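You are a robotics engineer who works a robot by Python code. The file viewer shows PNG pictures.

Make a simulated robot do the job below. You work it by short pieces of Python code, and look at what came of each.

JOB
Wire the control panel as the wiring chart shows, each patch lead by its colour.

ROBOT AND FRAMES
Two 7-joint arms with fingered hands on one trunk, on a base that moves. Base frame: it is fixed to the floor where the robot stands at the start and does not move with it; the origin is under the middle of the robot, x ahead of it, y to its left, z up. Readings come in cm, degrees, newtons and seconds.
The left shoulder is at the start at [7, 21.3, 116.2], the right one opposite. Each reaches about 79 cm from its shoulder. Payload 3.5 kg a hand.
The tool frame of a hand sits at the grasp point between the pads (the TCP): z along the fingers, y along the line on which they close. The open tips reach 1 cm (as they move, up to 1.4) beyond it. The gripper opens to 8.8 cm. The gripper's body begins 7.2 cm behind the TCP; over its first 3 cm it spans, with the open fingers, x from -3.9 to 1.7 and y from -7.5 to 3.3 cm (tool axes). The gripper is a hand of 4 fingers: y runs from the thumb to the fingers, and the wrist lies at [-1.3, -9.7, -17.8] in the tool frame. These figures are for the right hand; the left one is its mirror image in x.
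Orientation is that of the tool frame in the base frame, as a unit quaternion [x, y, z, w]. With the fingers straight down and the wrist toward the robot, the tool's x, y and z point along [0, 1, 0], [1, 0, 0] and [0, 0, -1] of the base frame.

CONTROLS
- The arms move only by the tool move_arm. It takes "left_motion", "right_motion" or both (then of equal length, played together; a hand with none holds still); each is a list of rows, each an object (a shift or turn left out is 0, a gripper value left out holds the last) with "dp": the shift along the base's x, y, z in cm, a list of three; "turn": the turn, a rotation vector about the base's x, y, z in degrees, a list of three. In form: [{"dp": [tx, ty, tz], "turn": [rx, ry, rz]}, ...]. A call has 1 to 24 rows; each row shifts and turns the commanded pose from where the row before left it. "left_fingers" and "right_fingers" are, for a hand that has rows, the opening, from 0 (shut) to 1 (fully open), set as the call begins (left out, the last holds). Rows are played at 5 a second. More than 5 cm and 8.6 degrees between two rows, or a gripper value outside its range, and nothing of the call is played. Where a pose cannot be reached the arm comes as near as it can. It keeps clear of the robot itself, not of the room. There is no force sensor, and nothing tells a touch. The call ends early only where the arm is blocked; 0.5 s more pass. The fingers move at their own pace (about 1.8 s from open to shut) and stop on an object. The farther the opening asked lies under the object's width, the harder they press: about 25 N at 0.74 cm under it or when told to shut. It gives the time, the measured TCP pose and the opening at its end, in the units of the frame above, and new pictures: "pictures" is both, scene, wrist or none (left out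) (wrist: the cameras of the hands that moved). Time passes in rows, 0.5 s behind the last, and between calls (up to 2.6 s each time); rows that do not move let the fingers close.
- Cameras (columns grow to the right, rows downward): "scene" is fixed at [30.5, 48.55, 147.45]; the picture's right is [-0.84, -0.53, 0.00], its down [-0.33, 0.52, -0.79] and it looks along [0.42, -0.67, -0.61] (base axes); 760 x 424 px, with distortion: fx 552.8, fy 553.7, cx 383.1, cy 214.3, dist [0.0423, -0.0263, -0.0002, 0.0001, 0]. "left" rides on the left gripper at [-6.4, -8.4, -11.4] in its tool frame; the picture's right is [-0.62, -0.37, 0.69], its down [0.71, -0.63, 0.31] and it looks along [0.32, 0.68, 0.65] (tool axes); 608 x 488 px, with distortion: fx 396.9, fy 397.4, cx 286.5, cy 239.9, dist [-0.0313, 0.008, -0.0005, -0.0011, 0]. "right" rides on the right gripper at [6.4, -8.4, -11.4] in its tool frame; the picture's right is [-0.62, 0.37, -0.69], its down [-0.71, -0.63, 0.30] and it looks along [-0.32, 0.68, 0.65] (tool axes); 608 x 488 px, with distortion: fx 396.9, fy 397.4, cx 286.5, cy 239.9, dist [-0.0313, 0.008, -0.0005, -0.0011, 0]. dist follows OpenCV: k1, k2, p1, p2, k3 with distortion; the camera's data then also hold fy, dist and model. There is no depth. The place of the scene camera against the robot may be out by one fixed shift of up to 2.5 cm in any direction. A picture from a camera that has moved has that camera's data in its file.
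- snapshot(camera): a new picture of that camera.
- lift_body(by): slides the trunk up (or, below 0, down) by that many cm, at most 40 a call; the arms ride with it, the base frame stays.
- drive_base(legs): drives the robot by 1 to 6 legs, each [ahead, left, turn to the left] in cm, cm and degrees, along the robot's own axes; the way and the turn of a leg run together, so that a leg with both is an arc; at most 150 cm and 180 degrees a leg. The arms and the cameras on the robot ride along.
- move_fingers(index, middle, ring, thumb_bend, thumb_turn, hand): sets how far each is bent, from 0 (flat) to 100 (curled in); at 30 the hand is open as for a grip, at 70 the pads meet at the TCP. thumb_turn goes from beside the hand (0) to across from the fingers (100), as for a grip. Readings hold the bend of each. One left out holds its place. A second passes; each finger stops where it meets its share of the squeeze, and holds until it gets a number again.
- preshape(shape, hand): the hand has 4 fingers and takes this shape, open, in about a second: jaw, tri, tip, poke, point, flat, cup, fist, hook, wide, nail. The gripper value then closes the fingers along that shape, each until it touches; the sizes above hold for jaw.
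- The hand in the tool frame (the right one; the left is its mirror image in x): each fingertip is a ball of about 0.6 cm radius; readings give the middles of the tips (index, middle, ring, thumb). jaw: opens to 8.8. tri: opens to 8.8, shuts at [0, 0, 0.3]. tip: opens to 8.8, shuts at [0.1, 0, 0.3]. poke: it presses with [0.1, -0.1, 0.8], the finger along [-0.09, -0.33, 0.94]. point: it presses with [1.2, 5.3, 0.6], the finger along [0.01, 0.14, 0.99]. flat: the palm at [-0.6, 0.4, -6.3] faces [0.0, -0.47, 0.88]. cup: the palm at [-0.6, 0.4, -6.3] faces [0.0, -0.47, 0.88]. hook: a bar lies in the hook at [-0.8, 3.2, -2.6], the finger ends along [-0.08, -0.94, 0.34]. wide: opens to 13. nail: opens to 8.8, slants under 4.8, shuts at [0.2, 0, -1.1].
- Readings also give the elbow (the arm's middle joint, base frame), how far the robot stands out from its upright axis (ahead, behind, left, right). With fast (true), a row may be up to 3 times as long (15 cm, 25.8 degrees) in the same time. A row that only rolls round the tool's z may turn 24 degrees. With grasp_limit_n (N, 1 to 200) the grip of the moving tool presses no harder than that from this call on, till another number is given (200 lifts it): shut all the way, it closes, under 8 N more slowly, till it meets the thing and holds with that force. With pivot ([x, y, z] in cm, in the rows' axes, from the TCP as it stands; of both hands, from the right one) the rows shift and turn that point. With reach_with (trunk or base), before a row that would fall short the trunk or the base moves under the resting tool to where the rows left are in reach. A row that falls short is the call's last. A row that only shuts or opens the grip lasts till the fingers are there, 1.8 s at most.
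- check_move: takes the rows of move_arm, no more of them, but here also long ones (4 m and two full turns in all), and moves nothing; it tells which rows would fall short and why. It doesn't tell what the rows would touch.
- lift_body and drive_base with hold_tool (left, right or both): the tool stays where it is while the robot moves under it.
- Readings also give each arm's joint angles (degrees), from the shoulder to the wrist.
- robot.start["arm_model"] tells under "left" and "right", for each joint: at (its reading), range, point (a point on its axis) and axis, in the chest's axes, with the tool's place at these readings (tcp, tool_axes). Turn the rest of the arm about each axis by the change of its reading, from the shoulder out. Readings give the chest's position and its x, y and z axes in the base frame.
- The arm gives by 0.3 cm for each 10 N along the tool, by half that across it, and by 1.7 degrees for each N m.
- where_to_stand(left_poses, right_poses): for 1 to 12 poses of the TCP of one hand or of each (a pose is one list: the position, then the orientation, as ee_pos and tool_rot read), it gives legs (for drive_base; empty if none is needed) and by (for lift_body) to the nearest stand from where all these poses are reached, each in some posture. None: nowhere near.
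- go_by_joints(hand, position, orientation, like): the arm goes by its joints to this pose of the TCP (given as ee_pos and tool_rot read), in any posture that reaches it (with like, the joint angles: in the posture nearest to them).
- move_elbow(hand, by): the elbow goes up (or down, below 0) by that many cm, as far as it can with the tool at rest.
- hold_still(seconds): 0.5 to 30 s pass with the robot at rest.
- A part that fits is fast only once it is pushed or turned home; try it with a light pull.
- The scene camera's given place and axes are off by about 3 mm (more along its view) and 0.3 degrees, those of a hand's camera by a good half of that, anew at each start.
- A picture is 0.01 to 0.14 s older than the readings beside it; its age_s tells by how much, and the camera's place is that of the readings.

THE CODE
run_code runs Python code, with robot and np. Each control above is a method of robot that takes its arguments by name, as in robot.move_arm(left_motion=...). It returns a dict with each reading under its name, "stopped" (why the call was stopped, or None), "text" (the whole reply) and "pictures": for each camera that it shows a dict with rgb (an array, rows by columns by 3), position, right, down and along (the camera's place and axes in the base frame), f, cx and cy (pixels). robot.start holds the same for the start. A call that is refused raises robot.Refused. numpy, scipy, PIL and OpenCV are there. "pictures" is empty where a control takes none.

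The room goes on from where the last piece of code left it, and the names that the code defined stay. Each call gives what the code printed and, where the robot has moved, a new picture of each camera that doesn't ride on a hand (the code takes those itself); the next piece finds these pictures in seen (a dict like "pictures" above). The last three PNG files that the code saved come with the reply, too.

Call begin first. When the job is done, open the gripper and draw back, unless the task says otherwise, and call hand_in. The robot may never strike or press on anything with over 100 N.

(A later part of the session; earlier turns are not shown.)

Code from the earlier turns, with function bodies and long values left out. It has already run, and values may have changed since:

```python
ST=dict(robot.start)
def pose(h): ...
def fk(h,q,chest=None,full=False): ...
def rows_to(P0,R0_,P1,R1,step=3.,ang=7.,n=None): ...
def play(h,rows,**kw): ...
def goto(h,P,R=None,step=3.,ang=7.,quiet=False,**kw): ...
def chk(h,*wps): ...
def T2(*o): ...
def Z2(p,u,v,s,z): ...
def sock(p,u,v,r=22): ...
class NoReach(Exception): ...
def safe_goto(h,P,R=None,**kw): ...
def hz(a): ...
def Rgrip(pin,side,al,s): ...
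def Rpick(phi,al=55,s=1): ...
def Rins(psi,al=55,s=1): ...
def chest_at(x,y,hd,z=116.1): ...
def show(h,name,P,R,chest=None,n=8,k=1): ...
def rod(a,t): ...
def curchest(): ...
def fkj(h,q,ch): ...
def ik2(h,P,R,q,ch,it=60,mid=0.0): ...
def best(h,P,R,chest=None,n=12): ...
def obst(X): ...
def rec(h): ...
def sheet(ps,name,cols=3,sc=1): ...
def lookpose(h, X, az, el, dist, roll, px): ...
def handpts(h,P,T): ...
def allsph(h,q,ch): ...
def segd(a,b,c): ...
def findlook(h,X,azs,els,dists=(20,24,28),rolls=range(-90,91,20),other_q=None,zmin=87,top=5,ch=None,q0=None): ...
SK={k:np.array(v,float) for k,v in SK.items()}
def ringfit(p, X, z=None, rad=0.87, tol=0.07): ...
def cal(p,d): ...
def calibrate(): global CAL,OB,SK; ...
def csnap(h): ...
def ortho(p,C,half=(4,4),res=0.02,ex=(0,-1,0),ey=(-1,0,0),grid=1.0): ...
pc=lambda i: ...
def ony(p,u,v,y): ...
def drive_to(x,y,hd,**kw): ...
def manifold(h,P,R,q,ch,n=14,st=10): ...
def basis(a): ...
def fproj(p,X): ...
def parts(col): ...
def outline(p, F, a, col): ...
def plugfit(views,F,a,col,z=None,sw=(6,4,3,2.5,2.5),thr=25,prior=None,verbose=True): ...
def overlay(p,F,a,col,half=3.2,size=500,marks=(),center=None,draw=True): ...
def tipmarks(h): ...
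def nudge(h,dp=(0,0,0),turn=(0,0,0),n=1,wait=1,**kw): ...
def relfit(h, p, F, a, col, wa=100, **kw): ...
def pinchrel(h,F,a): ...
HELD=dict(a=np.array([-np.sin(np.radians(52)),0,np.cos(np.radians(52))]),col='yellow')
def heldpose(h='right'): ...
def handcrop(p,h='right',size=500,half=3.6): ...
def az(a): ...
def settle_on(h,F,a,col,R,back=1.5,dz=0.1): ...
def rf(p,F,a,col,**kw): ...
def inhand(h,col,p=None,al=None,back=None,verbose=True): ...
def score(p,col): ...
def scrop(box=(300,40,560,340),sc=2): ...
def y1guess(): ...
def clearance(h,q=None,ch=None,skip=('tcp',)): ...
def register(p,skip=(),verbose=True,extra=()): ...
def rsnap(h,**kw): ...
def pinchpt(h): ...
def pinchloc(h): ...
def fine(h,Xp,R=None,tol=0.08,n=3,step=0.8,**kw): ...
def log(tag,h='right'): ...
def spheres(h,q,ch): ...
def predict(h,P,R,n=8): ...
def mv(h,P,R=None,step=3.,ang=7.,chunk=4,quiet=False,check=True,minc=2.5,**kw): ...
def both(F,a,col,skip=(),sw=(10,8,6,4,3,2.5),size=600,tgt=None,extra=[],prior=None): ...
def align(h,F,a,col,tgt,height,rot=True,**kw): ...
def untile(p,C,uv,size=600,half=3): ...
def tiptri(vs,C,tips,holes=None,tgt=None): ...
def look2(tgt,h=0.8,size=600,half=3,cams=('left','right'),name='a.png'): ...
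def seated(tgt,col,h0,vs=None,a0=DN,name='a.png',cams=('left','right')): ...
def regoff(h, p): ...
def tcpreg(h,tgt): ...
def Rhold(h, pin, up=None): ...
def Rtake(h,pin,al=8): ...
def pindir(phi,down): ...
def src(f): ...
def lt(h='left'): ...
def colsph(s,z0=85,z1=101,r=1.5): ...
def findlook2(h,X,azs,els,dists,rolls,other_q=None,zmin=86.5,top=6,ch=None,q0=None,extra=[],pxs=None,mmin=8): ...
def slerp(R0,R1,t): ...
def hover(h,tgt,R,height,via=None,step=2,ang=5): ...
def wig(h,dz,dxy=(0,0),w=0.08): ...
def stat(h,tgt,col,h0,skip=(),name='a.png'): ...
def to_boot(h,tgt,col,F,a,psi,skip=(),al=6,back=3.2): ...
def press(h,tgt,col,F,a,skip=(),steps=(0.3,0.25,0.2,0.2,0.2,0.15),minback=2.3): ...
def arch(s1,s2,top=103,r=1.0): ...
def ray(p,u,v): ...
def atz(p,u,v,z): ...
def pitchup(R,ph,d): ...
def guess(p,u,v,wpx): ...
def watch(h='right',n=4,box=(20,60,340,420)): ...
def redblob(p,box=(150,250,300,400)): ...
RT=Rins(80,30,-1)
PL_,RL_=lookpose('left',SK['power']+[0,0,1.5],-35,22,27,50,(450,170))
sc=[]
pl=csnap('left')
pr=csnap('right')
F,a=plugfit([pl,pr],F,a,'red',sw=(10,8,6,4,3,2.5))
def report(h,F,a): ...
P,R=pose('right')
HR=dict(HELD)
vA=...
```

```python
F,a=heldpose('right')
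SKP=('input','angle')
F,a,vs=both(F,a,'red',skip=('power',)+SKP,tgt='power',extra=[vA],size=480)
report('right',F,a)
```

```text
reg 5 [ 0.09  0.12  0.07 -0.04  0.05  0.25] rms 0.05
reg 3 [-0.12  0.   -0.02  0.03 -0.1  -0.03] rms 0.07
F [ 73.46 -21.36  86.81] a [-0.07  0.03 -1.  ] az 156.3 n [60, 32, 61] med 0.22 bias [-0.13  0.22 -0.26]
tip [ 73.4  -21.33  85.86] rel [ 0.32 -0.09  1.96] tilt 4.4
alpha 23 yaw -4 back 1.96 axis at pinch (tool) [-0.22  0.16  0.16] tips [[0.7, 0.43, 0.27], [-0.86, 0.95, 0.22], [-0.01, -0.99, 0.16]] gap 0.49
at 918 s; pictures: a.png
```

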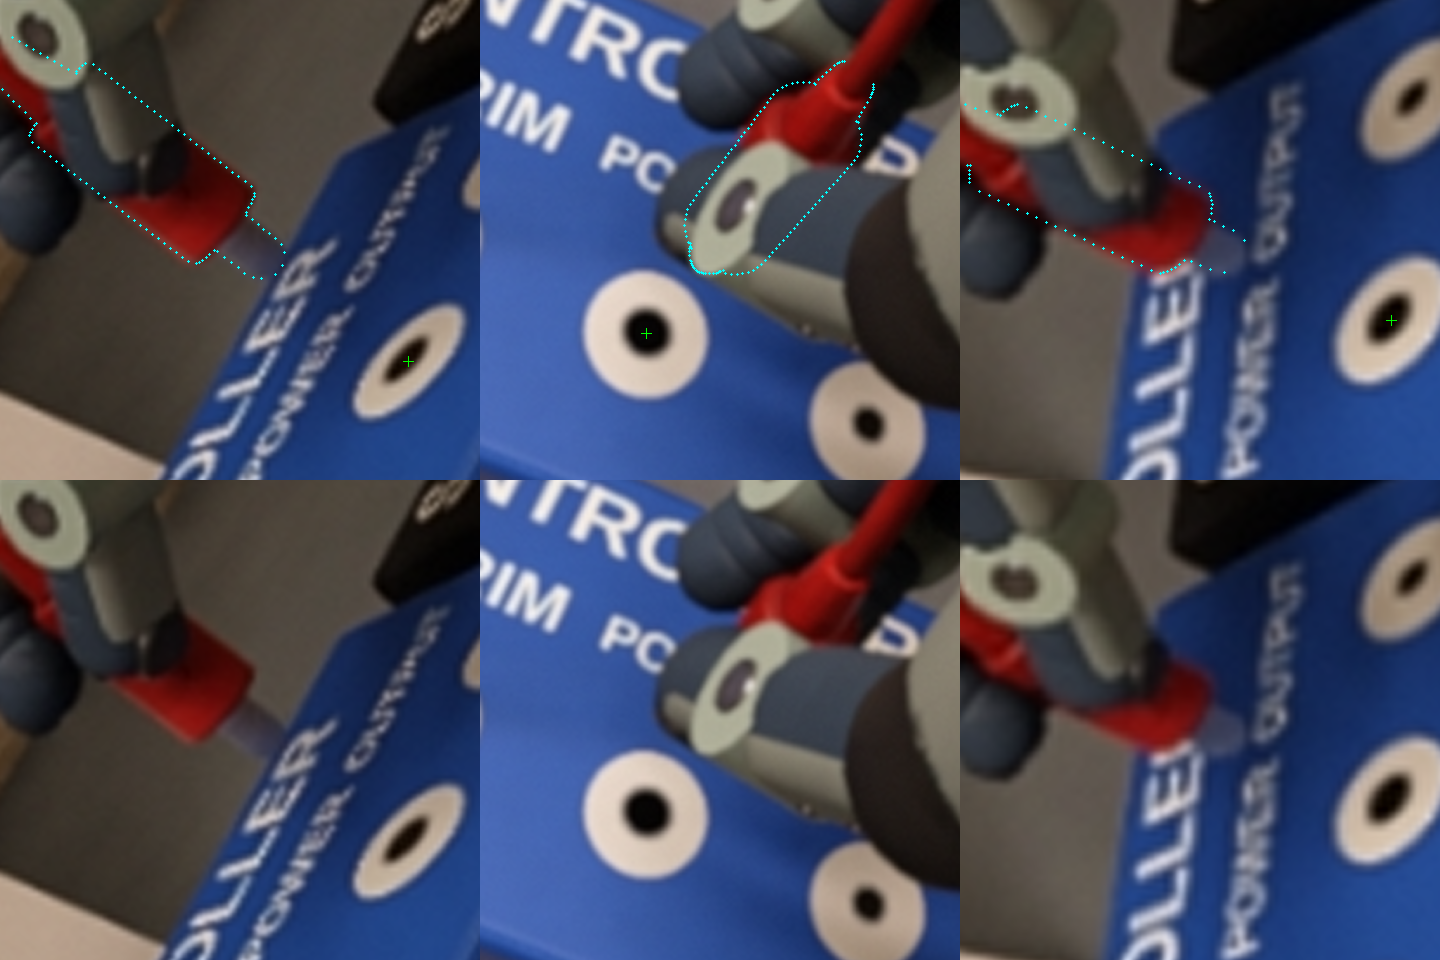

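```python
F,a=align('right',F,a,'red','power',0.45)
a0=a.copy()
F,a,vs=both(F,a,'red',skip=('power',)+SKP,tgt='power',prior=lambda Fn,an:15*(an-a0))
report('right',F,a)
vs,C,ims=look2('power',name='b.png')
```

```text
reg 5 [ 0.09  0.12  0.07 -0.04  0.05  0.24] rms 0.04
reg 2 [-0.16  0.04  0.05  0.01 -0.06 -0.03] rms 0.02
F [ 73.12 -21.12  85.44] a [ 0.01  0.04 -1.  ] az 71.0 n [60, 33] med 0.23 bias [0.26 0.08]
tip [ 73.13 -21.08  84.49] rel [0.06 0.16 0.59] tilt 2.5
alpha 20 yaw -4 back 1.99 axis at pinch (tool) [-0.36  0.18  0.11] tips [[0.7, 0.43, 0.27], [-0.86, 0.95, 0.22], [-0.01, -0.99, 0.16]] gap 0.47
at 920 s; pictures: scene, a.png, b.png
```

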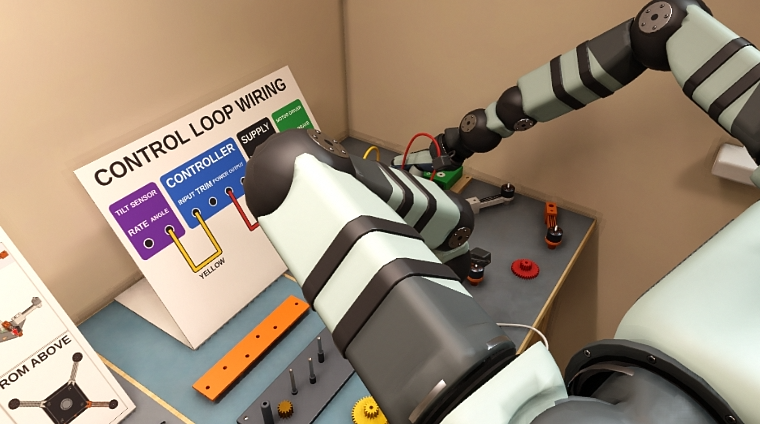

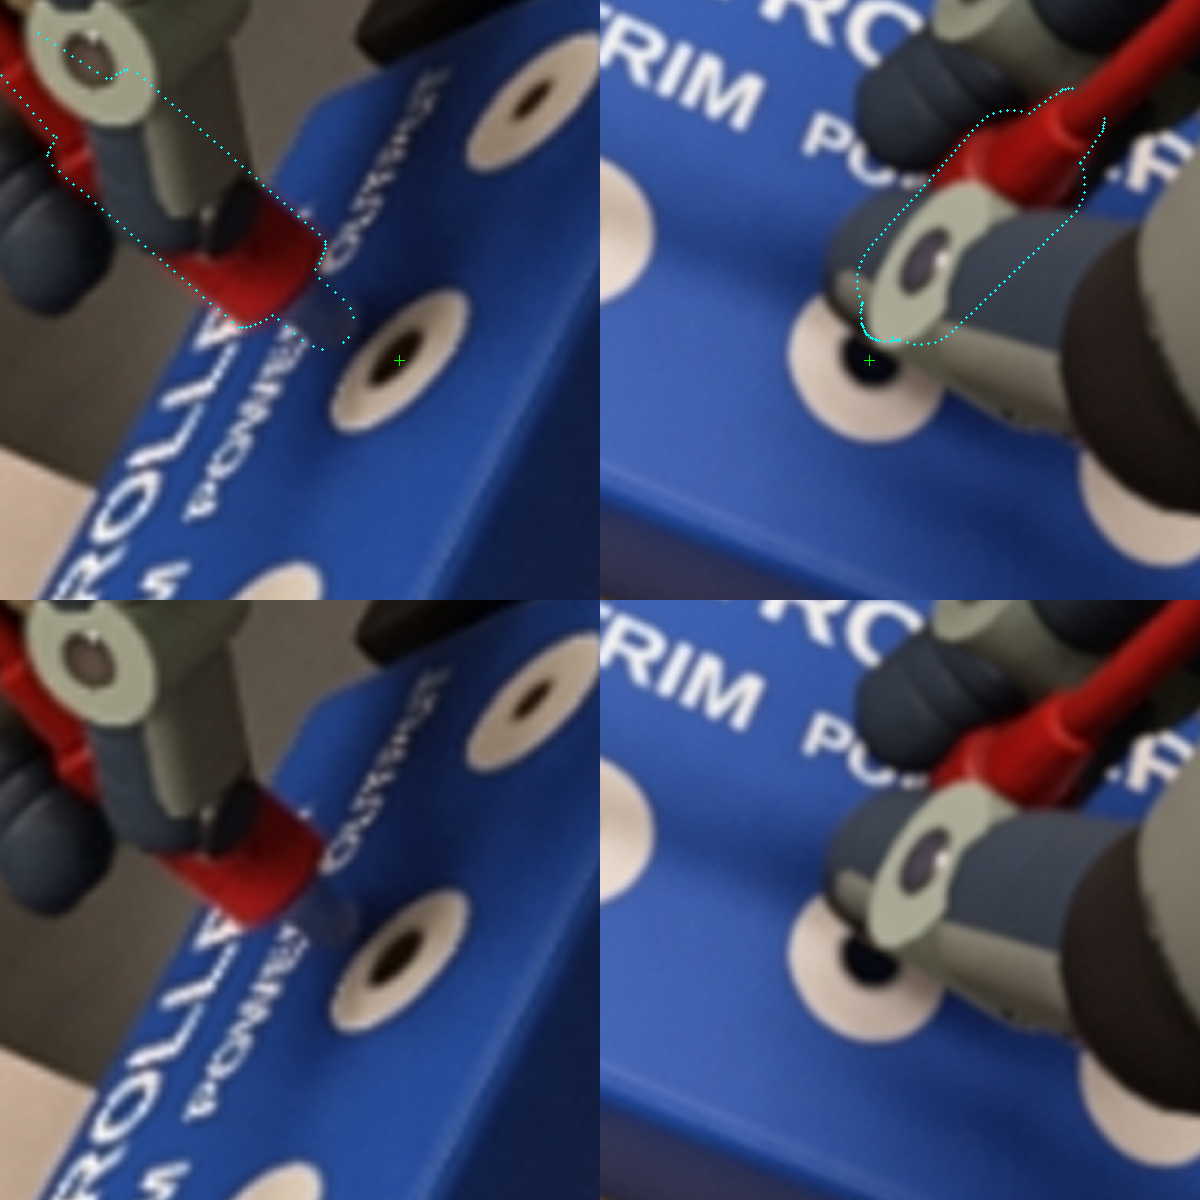

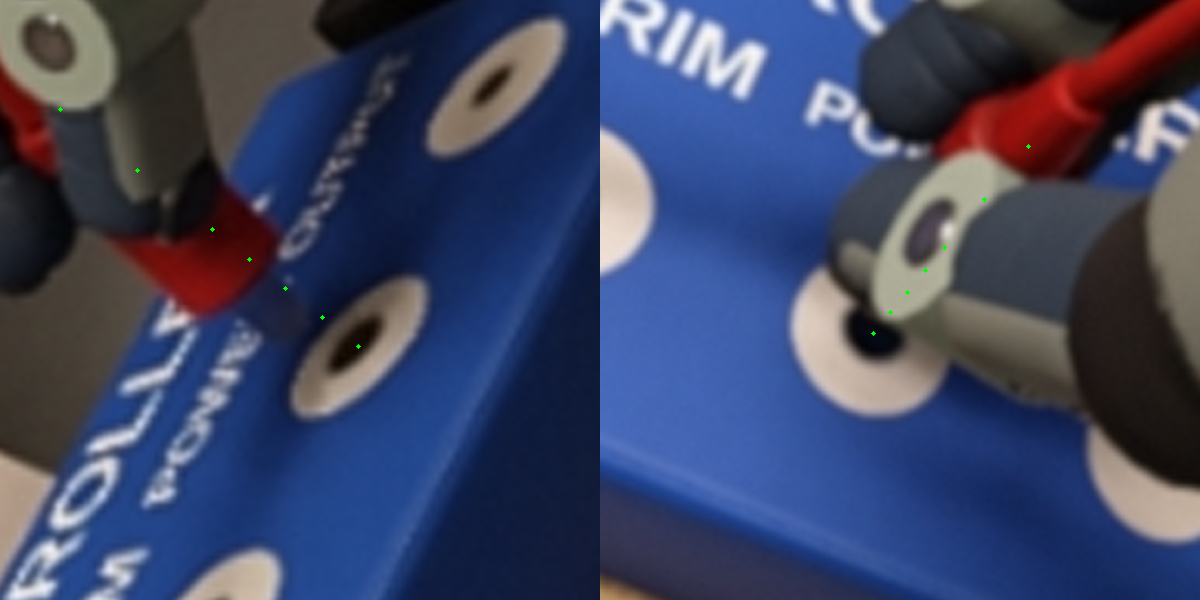

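```python
F,a=align('right',F,a,'red','power',0.2)
a0=a.copy()
F,a,vs=both(F,a,'red',skip=('power',)+SKP,tgt='power',prior=lambda Fn,an:15*(an-a0))
vs,C,ims=look2('power',name='a.png')
```

```text
reg 5 [ 0.08  0.12  0.07 -0.05  0.05  0.24] rms 0.05
reg 3 [-0.09  0.04 -0.02  0.02 -0.06 -0.11] rms 0.03
F [ 73.   -21.27  85.03] a [ 0.01  0.01 -1.  ] az 28.3 n [61, 37] med 0.30 bias [-0.08  0.15]
tip [ 73.01 -21.27  84.08] rel [-0.07 -0.02  0.18] tilt 0.6
at 921 s; pictures: scene, a.png
```

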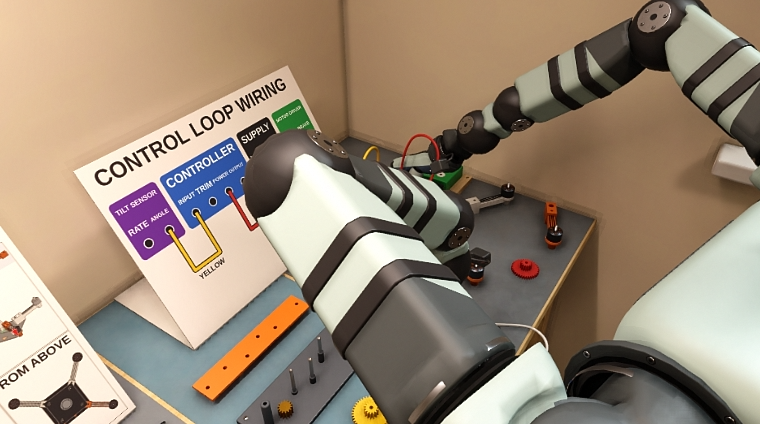

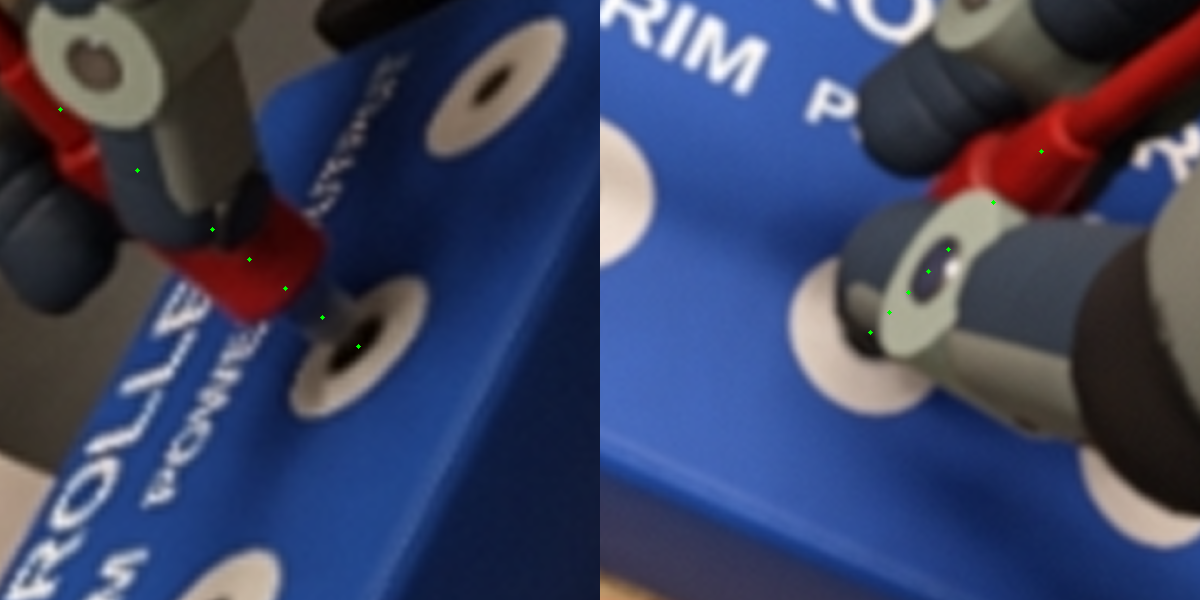

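```python
nudge('right',[0.05,0.02,-0.4],n=2,wait=2)
F,a,X=stat('right','power','red',0.75,skip=SKP,name=None)
l=(F-1.6*a-SK['power'])[:2]
wig('right',0.3,-0.6*l,w=0.06)
F,a,X=stat('right','power','red',F[2]-83.9-0.2,skip=SKP)
```

```text
face above socket 0.79 lean at 1.6 cm [-0.03 -0.08] tilt 1.8
   gap 0.41 [[0.79, 0.26, 0.31], [-0.86, 0.95, 0.22], [0.01, -0.84, 0.12]] pinch-F [-0.28  0.42  1.95]
face above socket 0.67 lean at 1.6 cm [0. 0.] tilt 0.1
   gap 0.42 [[0.7, 0.37, 0.34], [-0.86, 0.95, 0.22], [0.01, -0.84, 0.12]] pinch-F [-0.24  0.64  1.89]
at 924 s; pictures: scene, a.png
```

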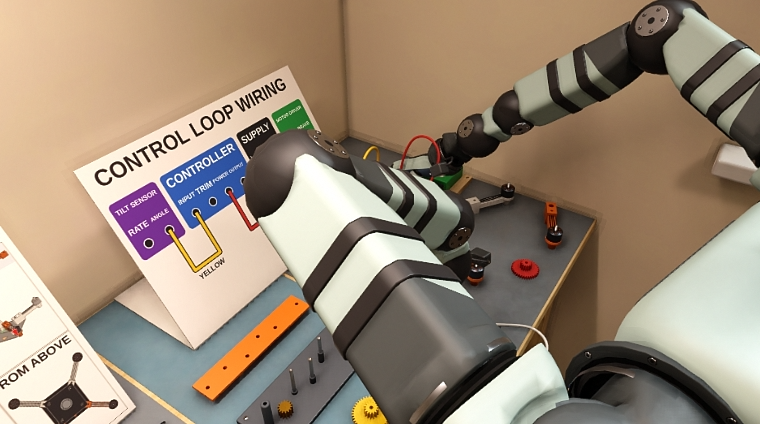

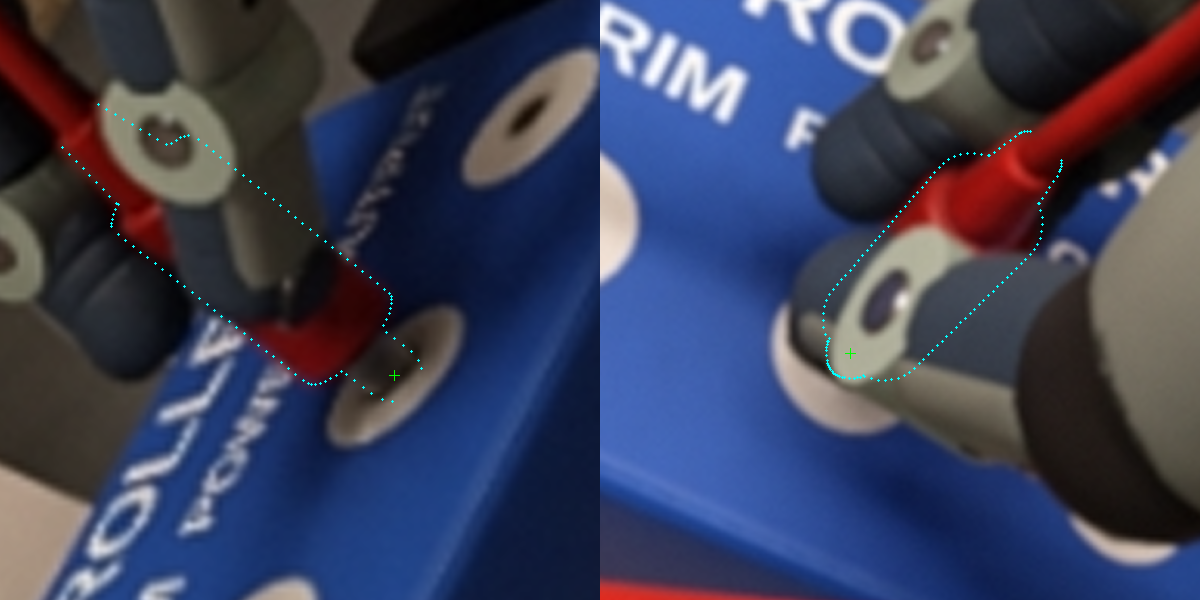

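```python
play('right',[{}]*2,fingers=0.0,grasp_limit_n=7)
for k in range(3):
    h0=F[2]-83.9
    l=(F-1.6*a-SK['power'])[:2]
    wig('right',0.25,-0.6*l,w=0.07)
    F,a,X=stat('right','power','red',max(0,h0-0.15),skip=SKP)
    if F[2]-83.9<0.08 or X[2]-F[2]<1.2 or np.linalg.norm((F-1.6*a-SK['power'])[:2])>0.3: break
```

```text
face above socket 0.57 lean at 1.6 cm [0.01 0.09] tilt 2.3
   gap 0.48 [[0.7, 0.32, 0.32], [-0.64, 0.99, 0.2], [0.13, -0.81, 0.18]] pinch-F [0.   0.58 1.82]
face above socket 0.50 lean at 1.6 cm [0.03 0.06] tilt 1.7
   gap 0.49 [[0.65, 0.36, 0.3], [-0.64, 0.99, 0.2], [0.13, -0.81, 0.18]] pinch-F [-0.17  0.78  1.83]
face above socket 0.45 lean at 1.6 cm [-0.   -0.12] tilt 2.7
   gap 0.49 [[0.64, 0.16, 0.35], [-0.74, 1.05, 0.26], [0.13, -0.81, 0.18]] pinch-F [-0.18  0.62  1.48]
at 930 s; pictures: scene, a.png
```

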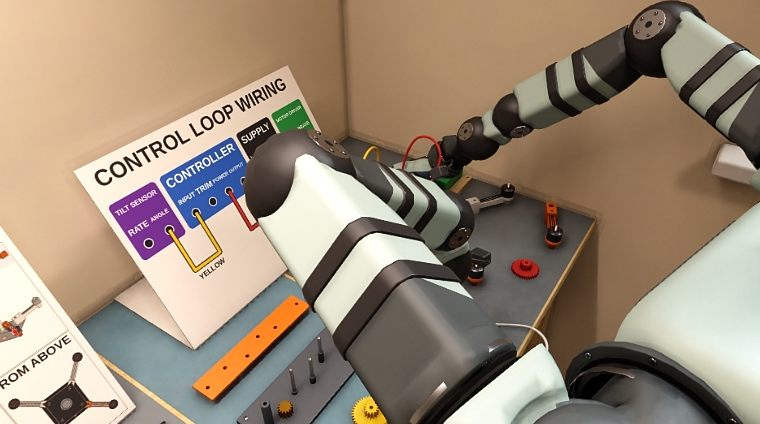

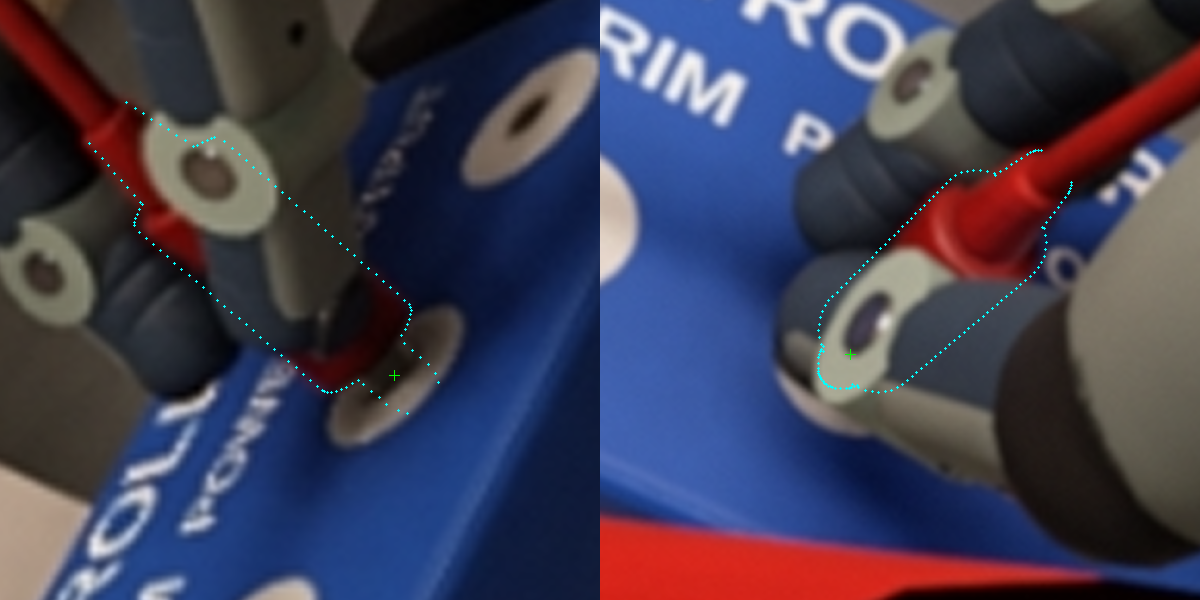

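```python
F,a,X=to_boot('right','power','red',F,a,80,skip=SKP)
```

```text
face above socket 0.47 lean at 1.6 cm [-0.05 -0.16] tilt 3.9
   gap 2.81 [[0.72, 1.88, 0.27], [-0.72, 1.93, 0.29], [-0.02, -2.05, 0.21]] pinch-F [-0.4   0.27  1.34]
  pinch [ 73.16 -21.35  87.72] err [0.12 0.17 0.05] 0.4 gap 2.81 (8.6, 'palm', 'panel')
face above socket 0.53 lean at 1.6 cm [-0.11 -0.13] tilt 3.9
   gap 2.81 [[0.72, 1.88, 0.27], [-0.72, 1.93, 0.29], [-0.02, -2.05, 0.21]] pinch-F [ 0.1  -0.05  3.17]
face above socket 0.52 lean at 1.6 cm [-0.06 -0.19] tilt 4.9
   gap 0.0 [[0.61, -0.07, 0.21], [-0.84, 0.46, 0.5], [0.02, -1.01, 0.2]] pinch-F [-0.46  0.09  3.33]
at 937 s; pictures: scene, a.png
```

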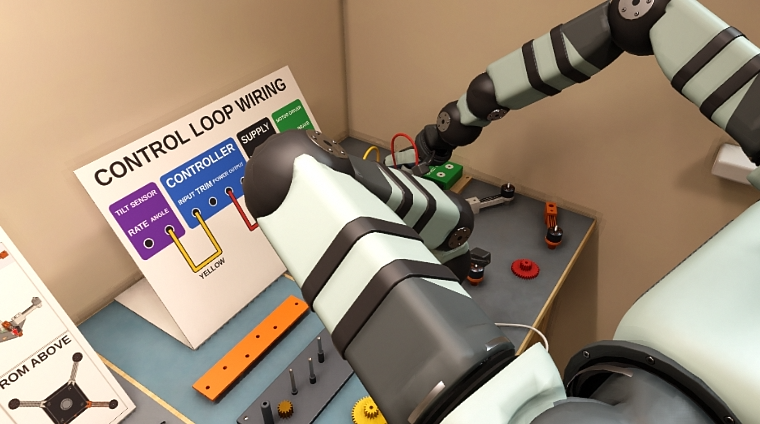

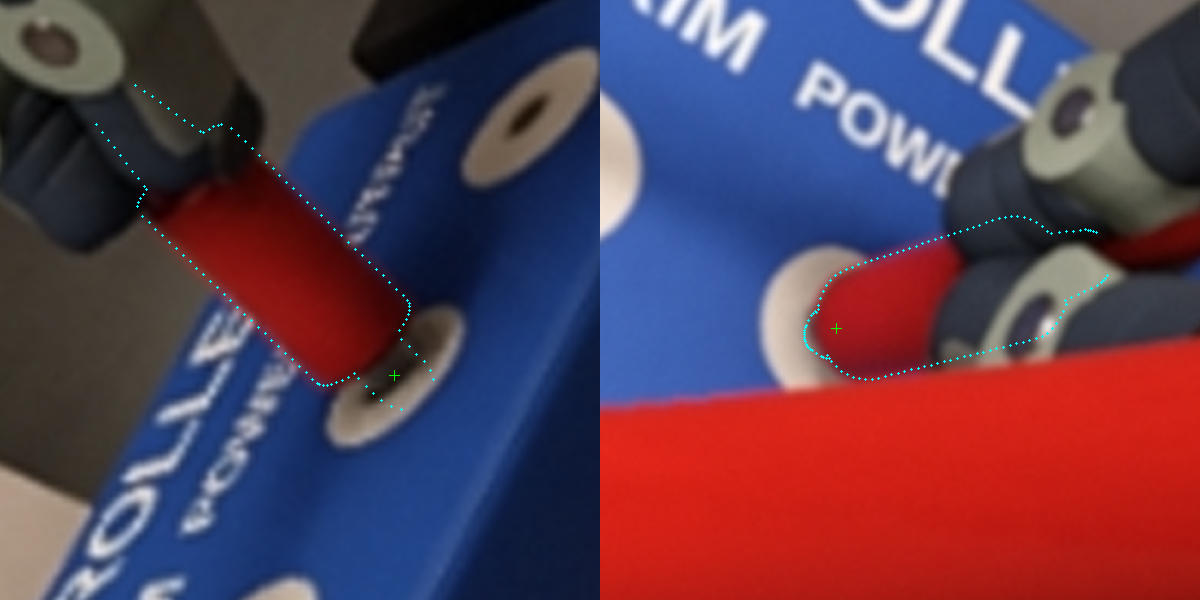

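```python
nudge('right',[0.1,0.28,-0.1],n=2,wait=1)
F,a,X=stat('right','power','red',0.5,skip=SKP,name=None)
F,a,X,tot=press('right','power','red',F,a,skip=SKP)
sheet([csnap('left'),csnap('right')],'w.png',cols=2)
```

```text
face above socket 0.54 lean at 1.6 cm [-0.07 -0.07] tilt 2.3
   gap 0.0 [[0.66, -0.19, 0.17], [-0.68, 0.51, 0.45], [-0.01, -0.87, 0.3]] pinch-F [-0.07  0.1   3.25]
cmd 0.30 face above socket 0.52 lean at 1.6 cm [ 0.06 -0.1 ] tilt 3.1
   gap 0.0 [[0.66, -0.19, 0.17], [-0.6, 0.54, 0.44], [-0.01, -0.87, 0.3]] pinch-F [-0.14  0.17  3.22]
cmd 0.55 face above socket 0.46 lean at 1.6 cm [ 0.15 -0.07] tilt 4.4
   gap 0.0 [[0.66, -0.19, 0.17], [-0.6, 0.54, 0.44], [-0.01, -0.87, 0.3]] pinch-F [-0.12  0.08  3.2 ]
cmd 0.75 face above socket 0.45 lean at 1.6 cm [0.07 0.02] tilt 1.8
   gap 0.0 [[0.66, -0.19, 0.17], [-0.6, 0.54, 0.44], [-0.01, -0.87, 0.3]] pinch-F [-0.21  0.4   3.16]
cmd 0.95 face above socket 0.07 lean at 1.6 cm [0.03 0.  ] tilt 1.1
   gap 0.0 [[0.58, -0.32, 0.17], [-0.6, 0.54, 0.44], [0.01, -0.91, 0.25]] pinch-F [-0.32  0.37  3.21]
at 941 s; pictures: scene, a.png, w.png
```

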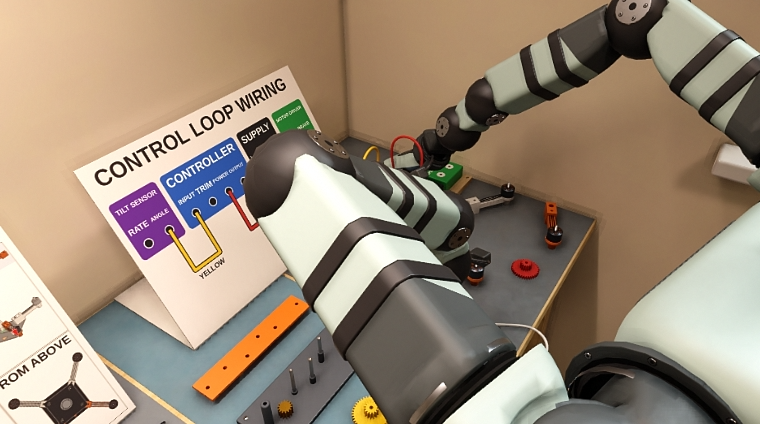

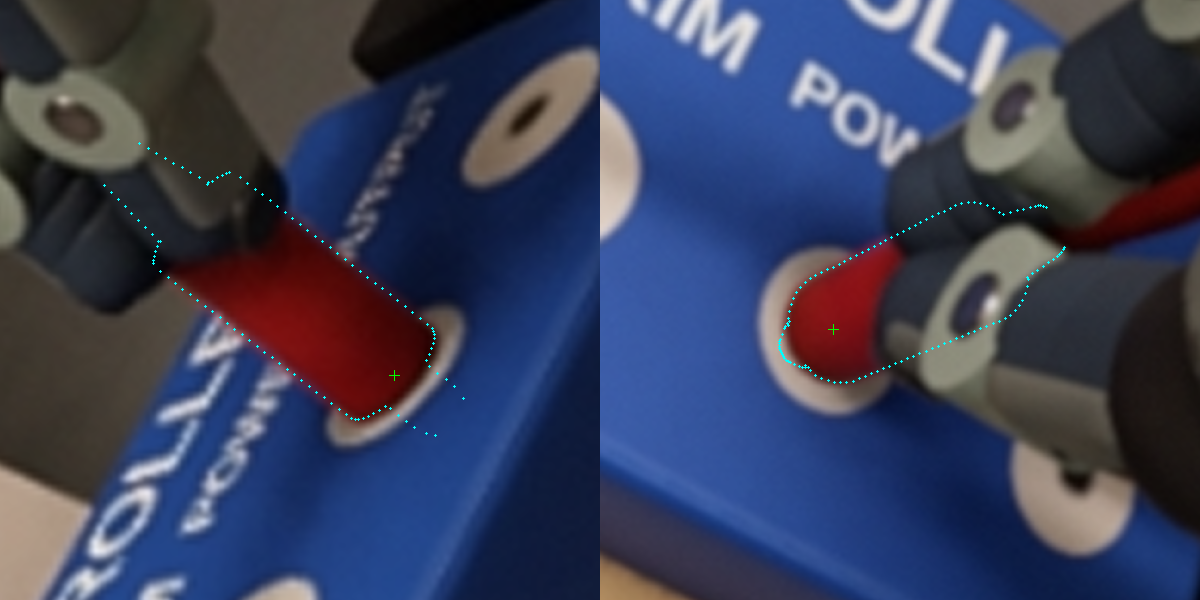

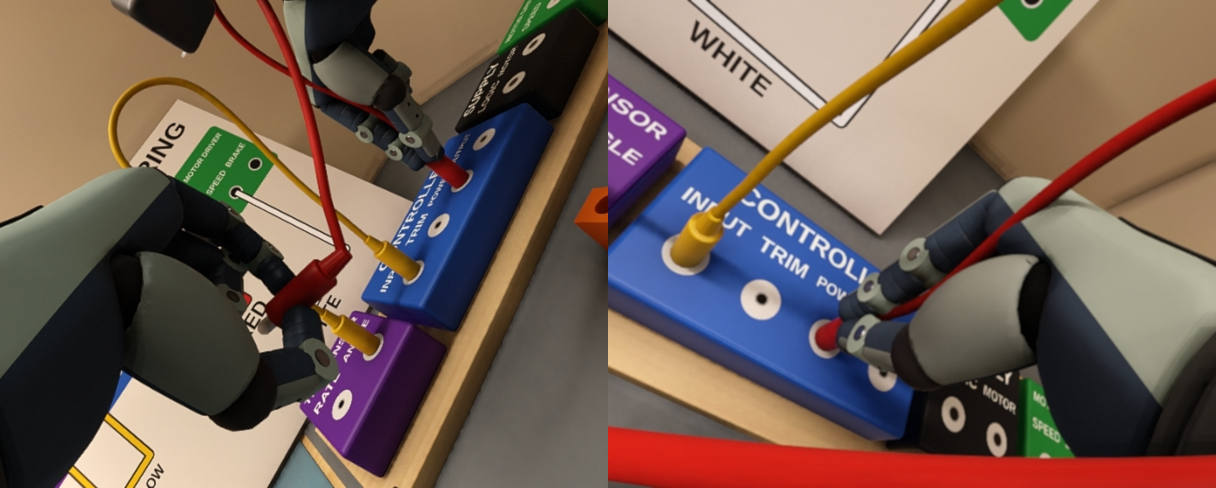

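```python
nudge('right',[0,0,-0.22],wait=1)
F,a,X=stat('right','power','red',0.0,skip=SKP,name=None)
nudge('right',[0,-0.15,0.55],n=2,wait=0)
play('right',[{}]*4,fingers=0.36)
sc=[scrop((330,90,510,230),3)]
nudge('right',hz(-100)*2.5+[0,0,0.8],n=3,wait=1); sc.append(scrop((330,90,510,230),3))
nudge('right',hz(-100)*2.5+[0,0,0.8],n=3,wait=1); sc.append(scrop((330,90,510,230),3))
sheet(sc,'s.png',cols=3); sheet([csnap('left'),csnap('right')],'w.png',cols=2)
F,a=seated('power','red',0)
```

```text
face above socket 0.02 lean at 1.6 cm [ 0.17 -0.07] tilt 6.1
   gap 0.0 [[0.58, -0.32, 0.17], [-0.6, 0.54, 0.44], [0.01, -0.91, 0.25]] pinch-F [-0.24  0.26  3.15]
face above socket 0.02 lean at 1.6 cm [-0.02  0.01] tilt 1.8
at 947 s; pictures: scene, s.png, w.png, a.png
```

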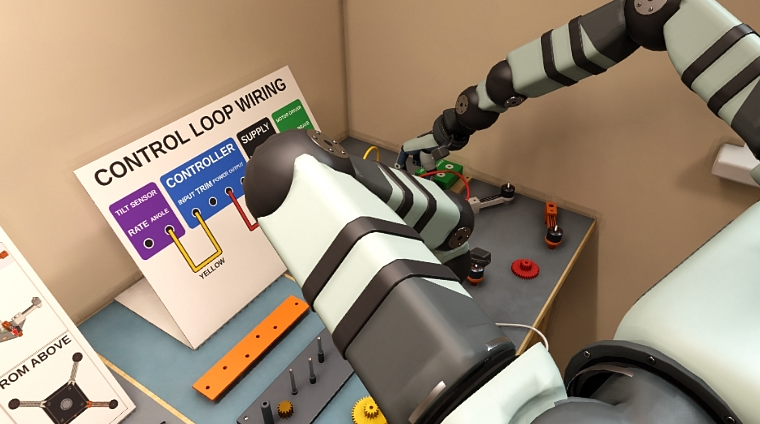

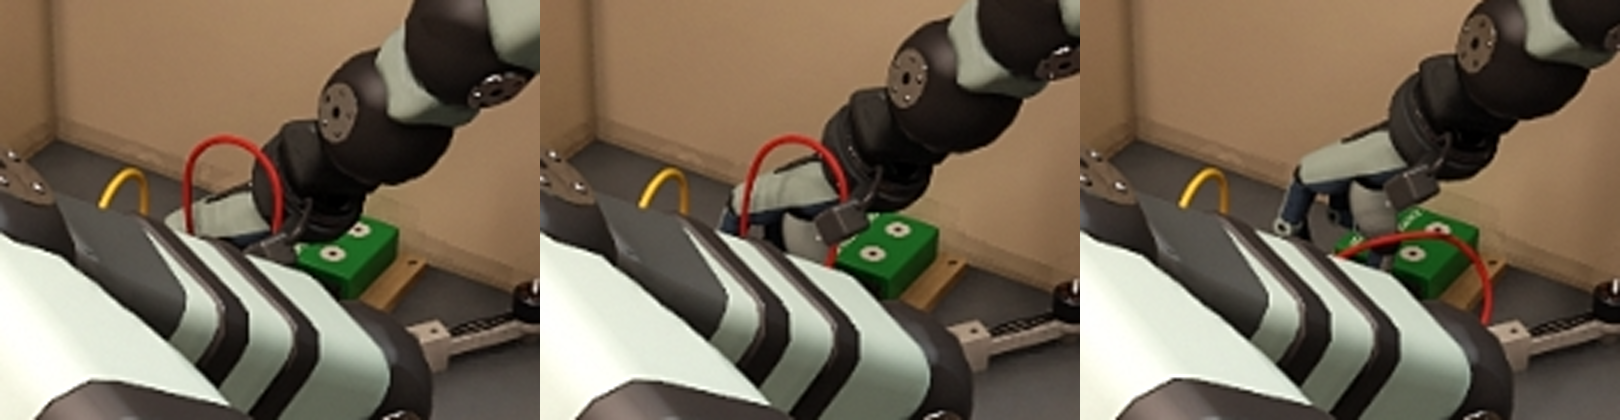

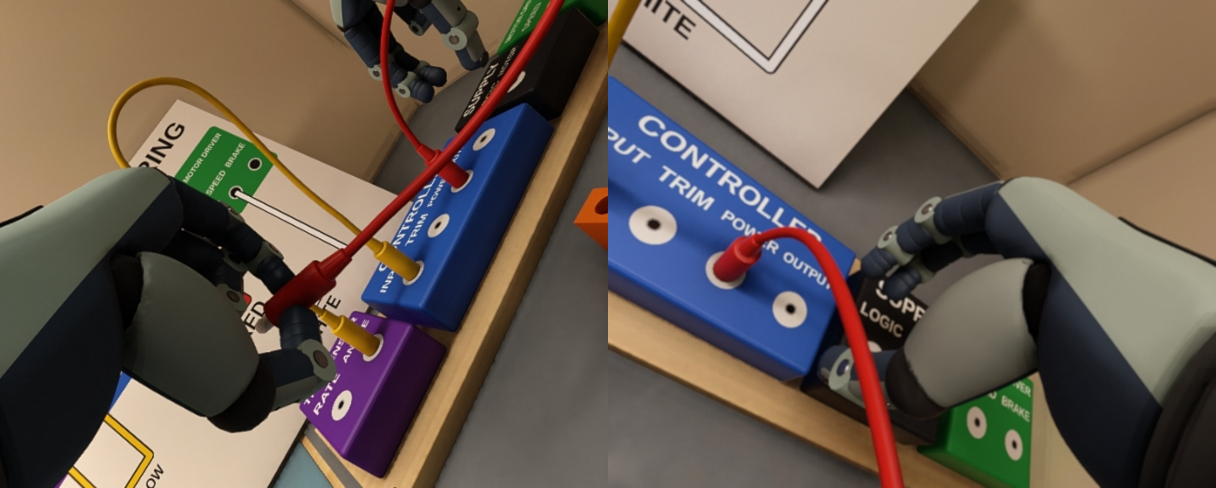

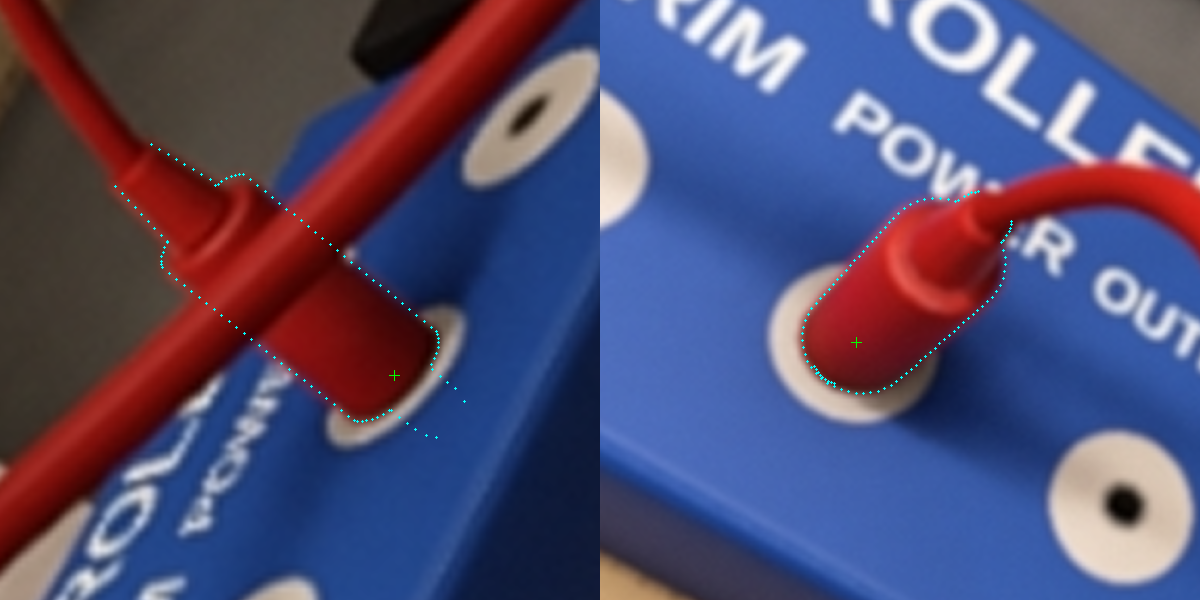

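```python
def armdist(ql,qr,ch=None):
    ch=ch or curchest(); A=list(spheres('left',ql,ch).items());B=list(spheres('right',qr,ch).items())
    return sorted([(round(np.linalg.norm(c-c2)-r-r2,1),n,n2) for n,(c,r) in A for n2,(c2,r2) in B if not(n in('tcp','palm') and n2 in('tcp','palm'))])[:2]
for b in [None,(18,12,-28)]:
  ch=chest_at(*b) if b else curchest(); print(b)
  for X in ([64,-22,96.],[64,-28,96.]):
    for psl in (-35,-50,-65):
        Rl=Rins(psl,90,1); rl=best('left',X-Rl.apply(pinchloc('left')),Rl,ch,n=4)
        if not rl: print(X,psl,'none'); continue
        o=[]
        for psr in (50,75,100):
            rr=best('right',np.array(X)+[0,0,1.5],Rins(psr,12,-1),ch,n=3)
            if rr: o.append((psr,round(rr[0][0]),clearance('right',rr[0][1],ch)[0][0],armdist(rl[0][1],rr[0][1],ch)[0]))
        print(X,psl,'m %.0f'%rl[0][0],rl[0][1].round(0),clearance('left',rl[0][1],ch)[0],o)
```

```text
None
[64, -22, 96.0] -35 none
[64, -22, 96.0] -50 m 2 [ 76. -21.  61.  62.  -1.  92.  26.] (9.7, 'wrist', 'table') [(50, 35, 10.8, (np.float64(3.1), 'cam', 'cuff')), (75, 38, 6.7, (np.float64(4.3), 'cam', 'cuff')), (100, 47, 5.1, (np.float64(3.8), 'cam', 'cam'))]
[64, -22, 96.0] -65 m 8 [ 82. -15.  51.  73. -19.  81.  19.] (9.7, 'wrist', 'table') [(50, 35, 10.8, (np.float64(3.6), 'cam', 'cuff')), (75, 38, 6.7, (np.float64(4.1), 'cam', 'cam')), (100, 47, 5.1, (np.float64(4.0), 'cam', 'cam'))]
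[64, -28, 96.0] -35 none
[64, -28, 96.0] -50 none
[64, -28, 96.0] -65 none
(18, 12, -28)
[64, -22, 96.0] -35 m 4 [ 71. -16.  70.  62.   4. 111.  27.] (9.7, 'wrist', 'table') [(50, 37, 11.4, (np.float64(3.3), 'cam', 'cuff')), (75, 44, 6.0, (np.float64(3.4), 'cam', 'cuff')), (100, 53, 5.9, (np.float64(4.4), 'cam', 'cam'))]
[64, -22, 96.0] -50 m 11 [ 77.  -8.  64.  78.   5. 104.  33.] (9.7, 'wrist', 'table') [(50, 37, 11.4, (np.float64(3.1), 'cam', 'cuff')), (75, 44, 6.0, (np.float64(4.3), 'cam', 'cuff')), (100, 53, 5.9, (np.float64(3.8), 'cam', 'cam'))]
[64, -22, 96.0] -65 m 19 [87. -4. 51. 88. -4. 93. 35.] (9.7, 'wrist', 'table') [(50, 37, 11.4, (np.float64(3.6), 'cam', 'cuff')), (75, 44, 6.0, (np.float64(4.1), 'cam', 'cam')), (100, 53, 5.9, (np.float64(4.0), 'cam', 'cam'))]
[64, -28, 96.0] -35 none
[64, -28, 96.0] -50 m 4 [ 73. -19.  64.  56.  -0.  94.  25.] (9.7, 'wrist', 'table') [(50, 43, 9.0, (np.float64(3.1), 'cam', 'cuff')), (75, 50, 5.0, (np.float64(4.3), 'cam', 'cuff')), (100, 53, 5.3, (np.float64(3.8), 'cam', 'cam'))]
[64, -28, 96.0] -65 m 12 [ 80. -11.  54.  70. -12.  85.  23.] (9.7, 'wrist', 'table') [(50, 43, 9.0, (np.float64(3.6), 'cam', 'cuff')), (75, 50, 5.0, (np.float64(4.1), 'cam', 'cam')), (100, 53, 5.3, (np.float64(4.0), 'cam', 'cam'))]
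at 947 s; pictures: none, as the robot has not moved
```

```python
sc=[]
try:
    mv('right',[69,-32,99],Rins(75,12,-1),step=2)
    mv('left',[64.5,-10,94],step=1.5)
    drive_to(18,12.5,-27,hold_tool='both')
    X=np.array([64,-19,96.]); Rl=Rins(-82,90,1)
    show('left','present',X-Rl.apply(pinchloc('left')),Rl)
    mv('left',[64,-13,96.5],slerp(pose('left')[1],Rl,0.5),step=1.5,ang=5); sc.append(csnap('left'))
    mv('left',X-Rl.apply(pinchloc('left')),Rl,step=1.5,ang=5)
except NoReach as e: print('NR',e)
print(ST['left_finger_gap'])
sheet(sc+[csnap('left'),csnap('right')],'w.png',cols=3)
```

```text
right [ 68.94 -32.32  98.98] err [-0.06 -0.32 -0.02] 0.2 q [131.  31.  19.  82.  12. -17. -27.] elb [ 32. -30. 131.] gap 3.29 [(7.0, 'j5', 'wall'), (7.0, 'wrist', 'wall')]
left [ 64.64 -10.06  93.98] err [ 0.14 -0.06 -0.02] 0.3 q [100.   1.  68. 105.  67.  66.  -3.] elb [ 57.  20. 120.] gap 0.61 [(14.8, 'palm', 'panel'), (16.2, 'cam', 'table')]
base [17.67, 12.8, -26.8] [(14.9, 'palm', 'panel'), (16.3, 'cam', 'table')] [(7.1, 'wrist', 'wall'), (7.3, 'j5', 'wall')]
   present margin 25 [ 51.  15.  84.  94. -59.  41. -56.] elbow [56. 23. 97.] wrist [52. -4. 95.]
left [ 63.95 -13.01  96.58] err [-0.05 -0.01  0.08] 0.2 q [116.   1.  44. 119.  48.  73.  55.] elb [ 58.  15. 127.] gap 0.61 [(14.5, 'palm', 'panel'), (16.9, 'cuff', 'table')]
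left [ 64.34 -20.11  95.73] err [ 0.   -0.04 -0.03] 0.2 q [106. -12.  31.  99.  13.  83.  76.] elb [ 56.   9. 121.] gap 0.72 [(9.5, 'palm', 'panel'), (9.9, 'wrist', 'table')]
0.72
at 961 s; pictures: scene, w.png
```

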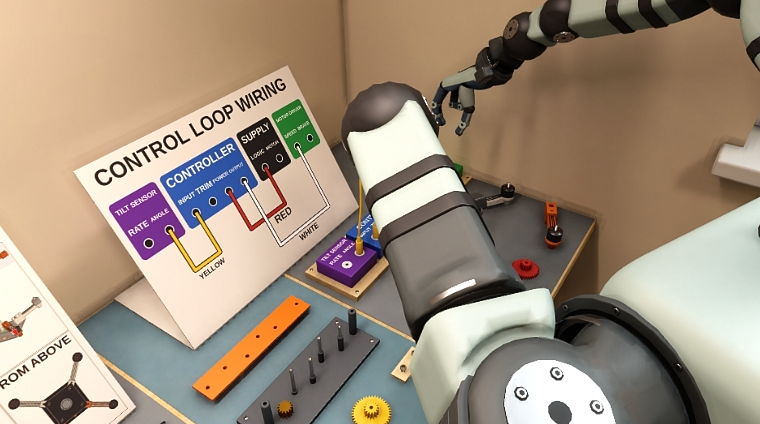

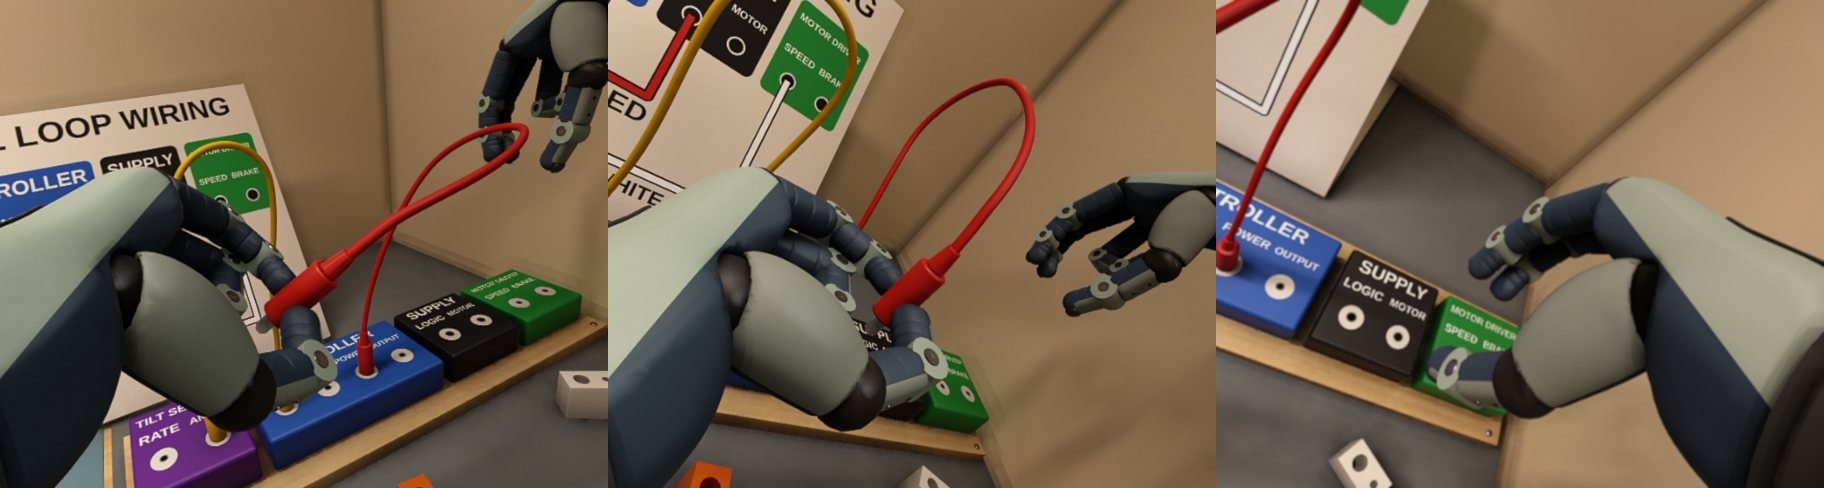

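```python
im=inhand('left','red',al=90,back=0.75)
F,a=heldpose('left'); print(F,a)
RT=Rins(88,12,-1); G=F-2.0*a
q=best('right',G,RT,n=3)[0][1]; print(armdist(np.array(ST['left_joint angles']),q),clearance('right',q))
try:
    mv('right',G-RT.apply(pinchloc('right'))-hz(88)*6+[0,0,1.0],RT,step=2,ang=5)
except NoReach as e: print('NR',e)
pl=csnap('left');pr=csnap('right')
F,a=plugfit([pl,pr],F,a,'red',sw=(10,8,6,4,3,2.5))
sheet([overlay(p,F,a,'red',size=600,half=4.5,marks=lt('right')+tipmarks('left')) for p in (pl,pr)],'a.png',cols=2)
print(armdist(np.array(ST['left_joint angles']),np.array(ST['right_joint angles'])))
```

```text
in hand: alpha 89 yaw 4 back 1.14 off 0.29 gap 0.72
[ 64.06 -19.29  94.92] [ 0.08 -0.   -1.  ]
[(np.float64(3.9), 'cam', 'cam'), (np.float64(6.9), 'j5', 'cam')] [(6.3, 'elbow', 'wall'), (11.4, 'fore', 'wall')]
right [ 63.65 -25.33  98.23] err [-0.13 -0.03  0.04] 0.2 q [132.  25.  26.  96.   8. -13. -33.] elb [ 29. -30. 132.] gap 3.29 [(9.7, 'elbow', 'wall'), (10.5, 'j5', 'wall')]
F [ 63.87 -19.1   94.96] a [-0.    0.07 -1.  ] az 91.1 n [111, 38] med 0.19 bias [-0.37 -0.04]
[(np.float64(9.0), 'cam', 'cam'), (np.float64(12.6), 'j5', 'cam')]
at 963 s; pictures: scene, a.png
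```

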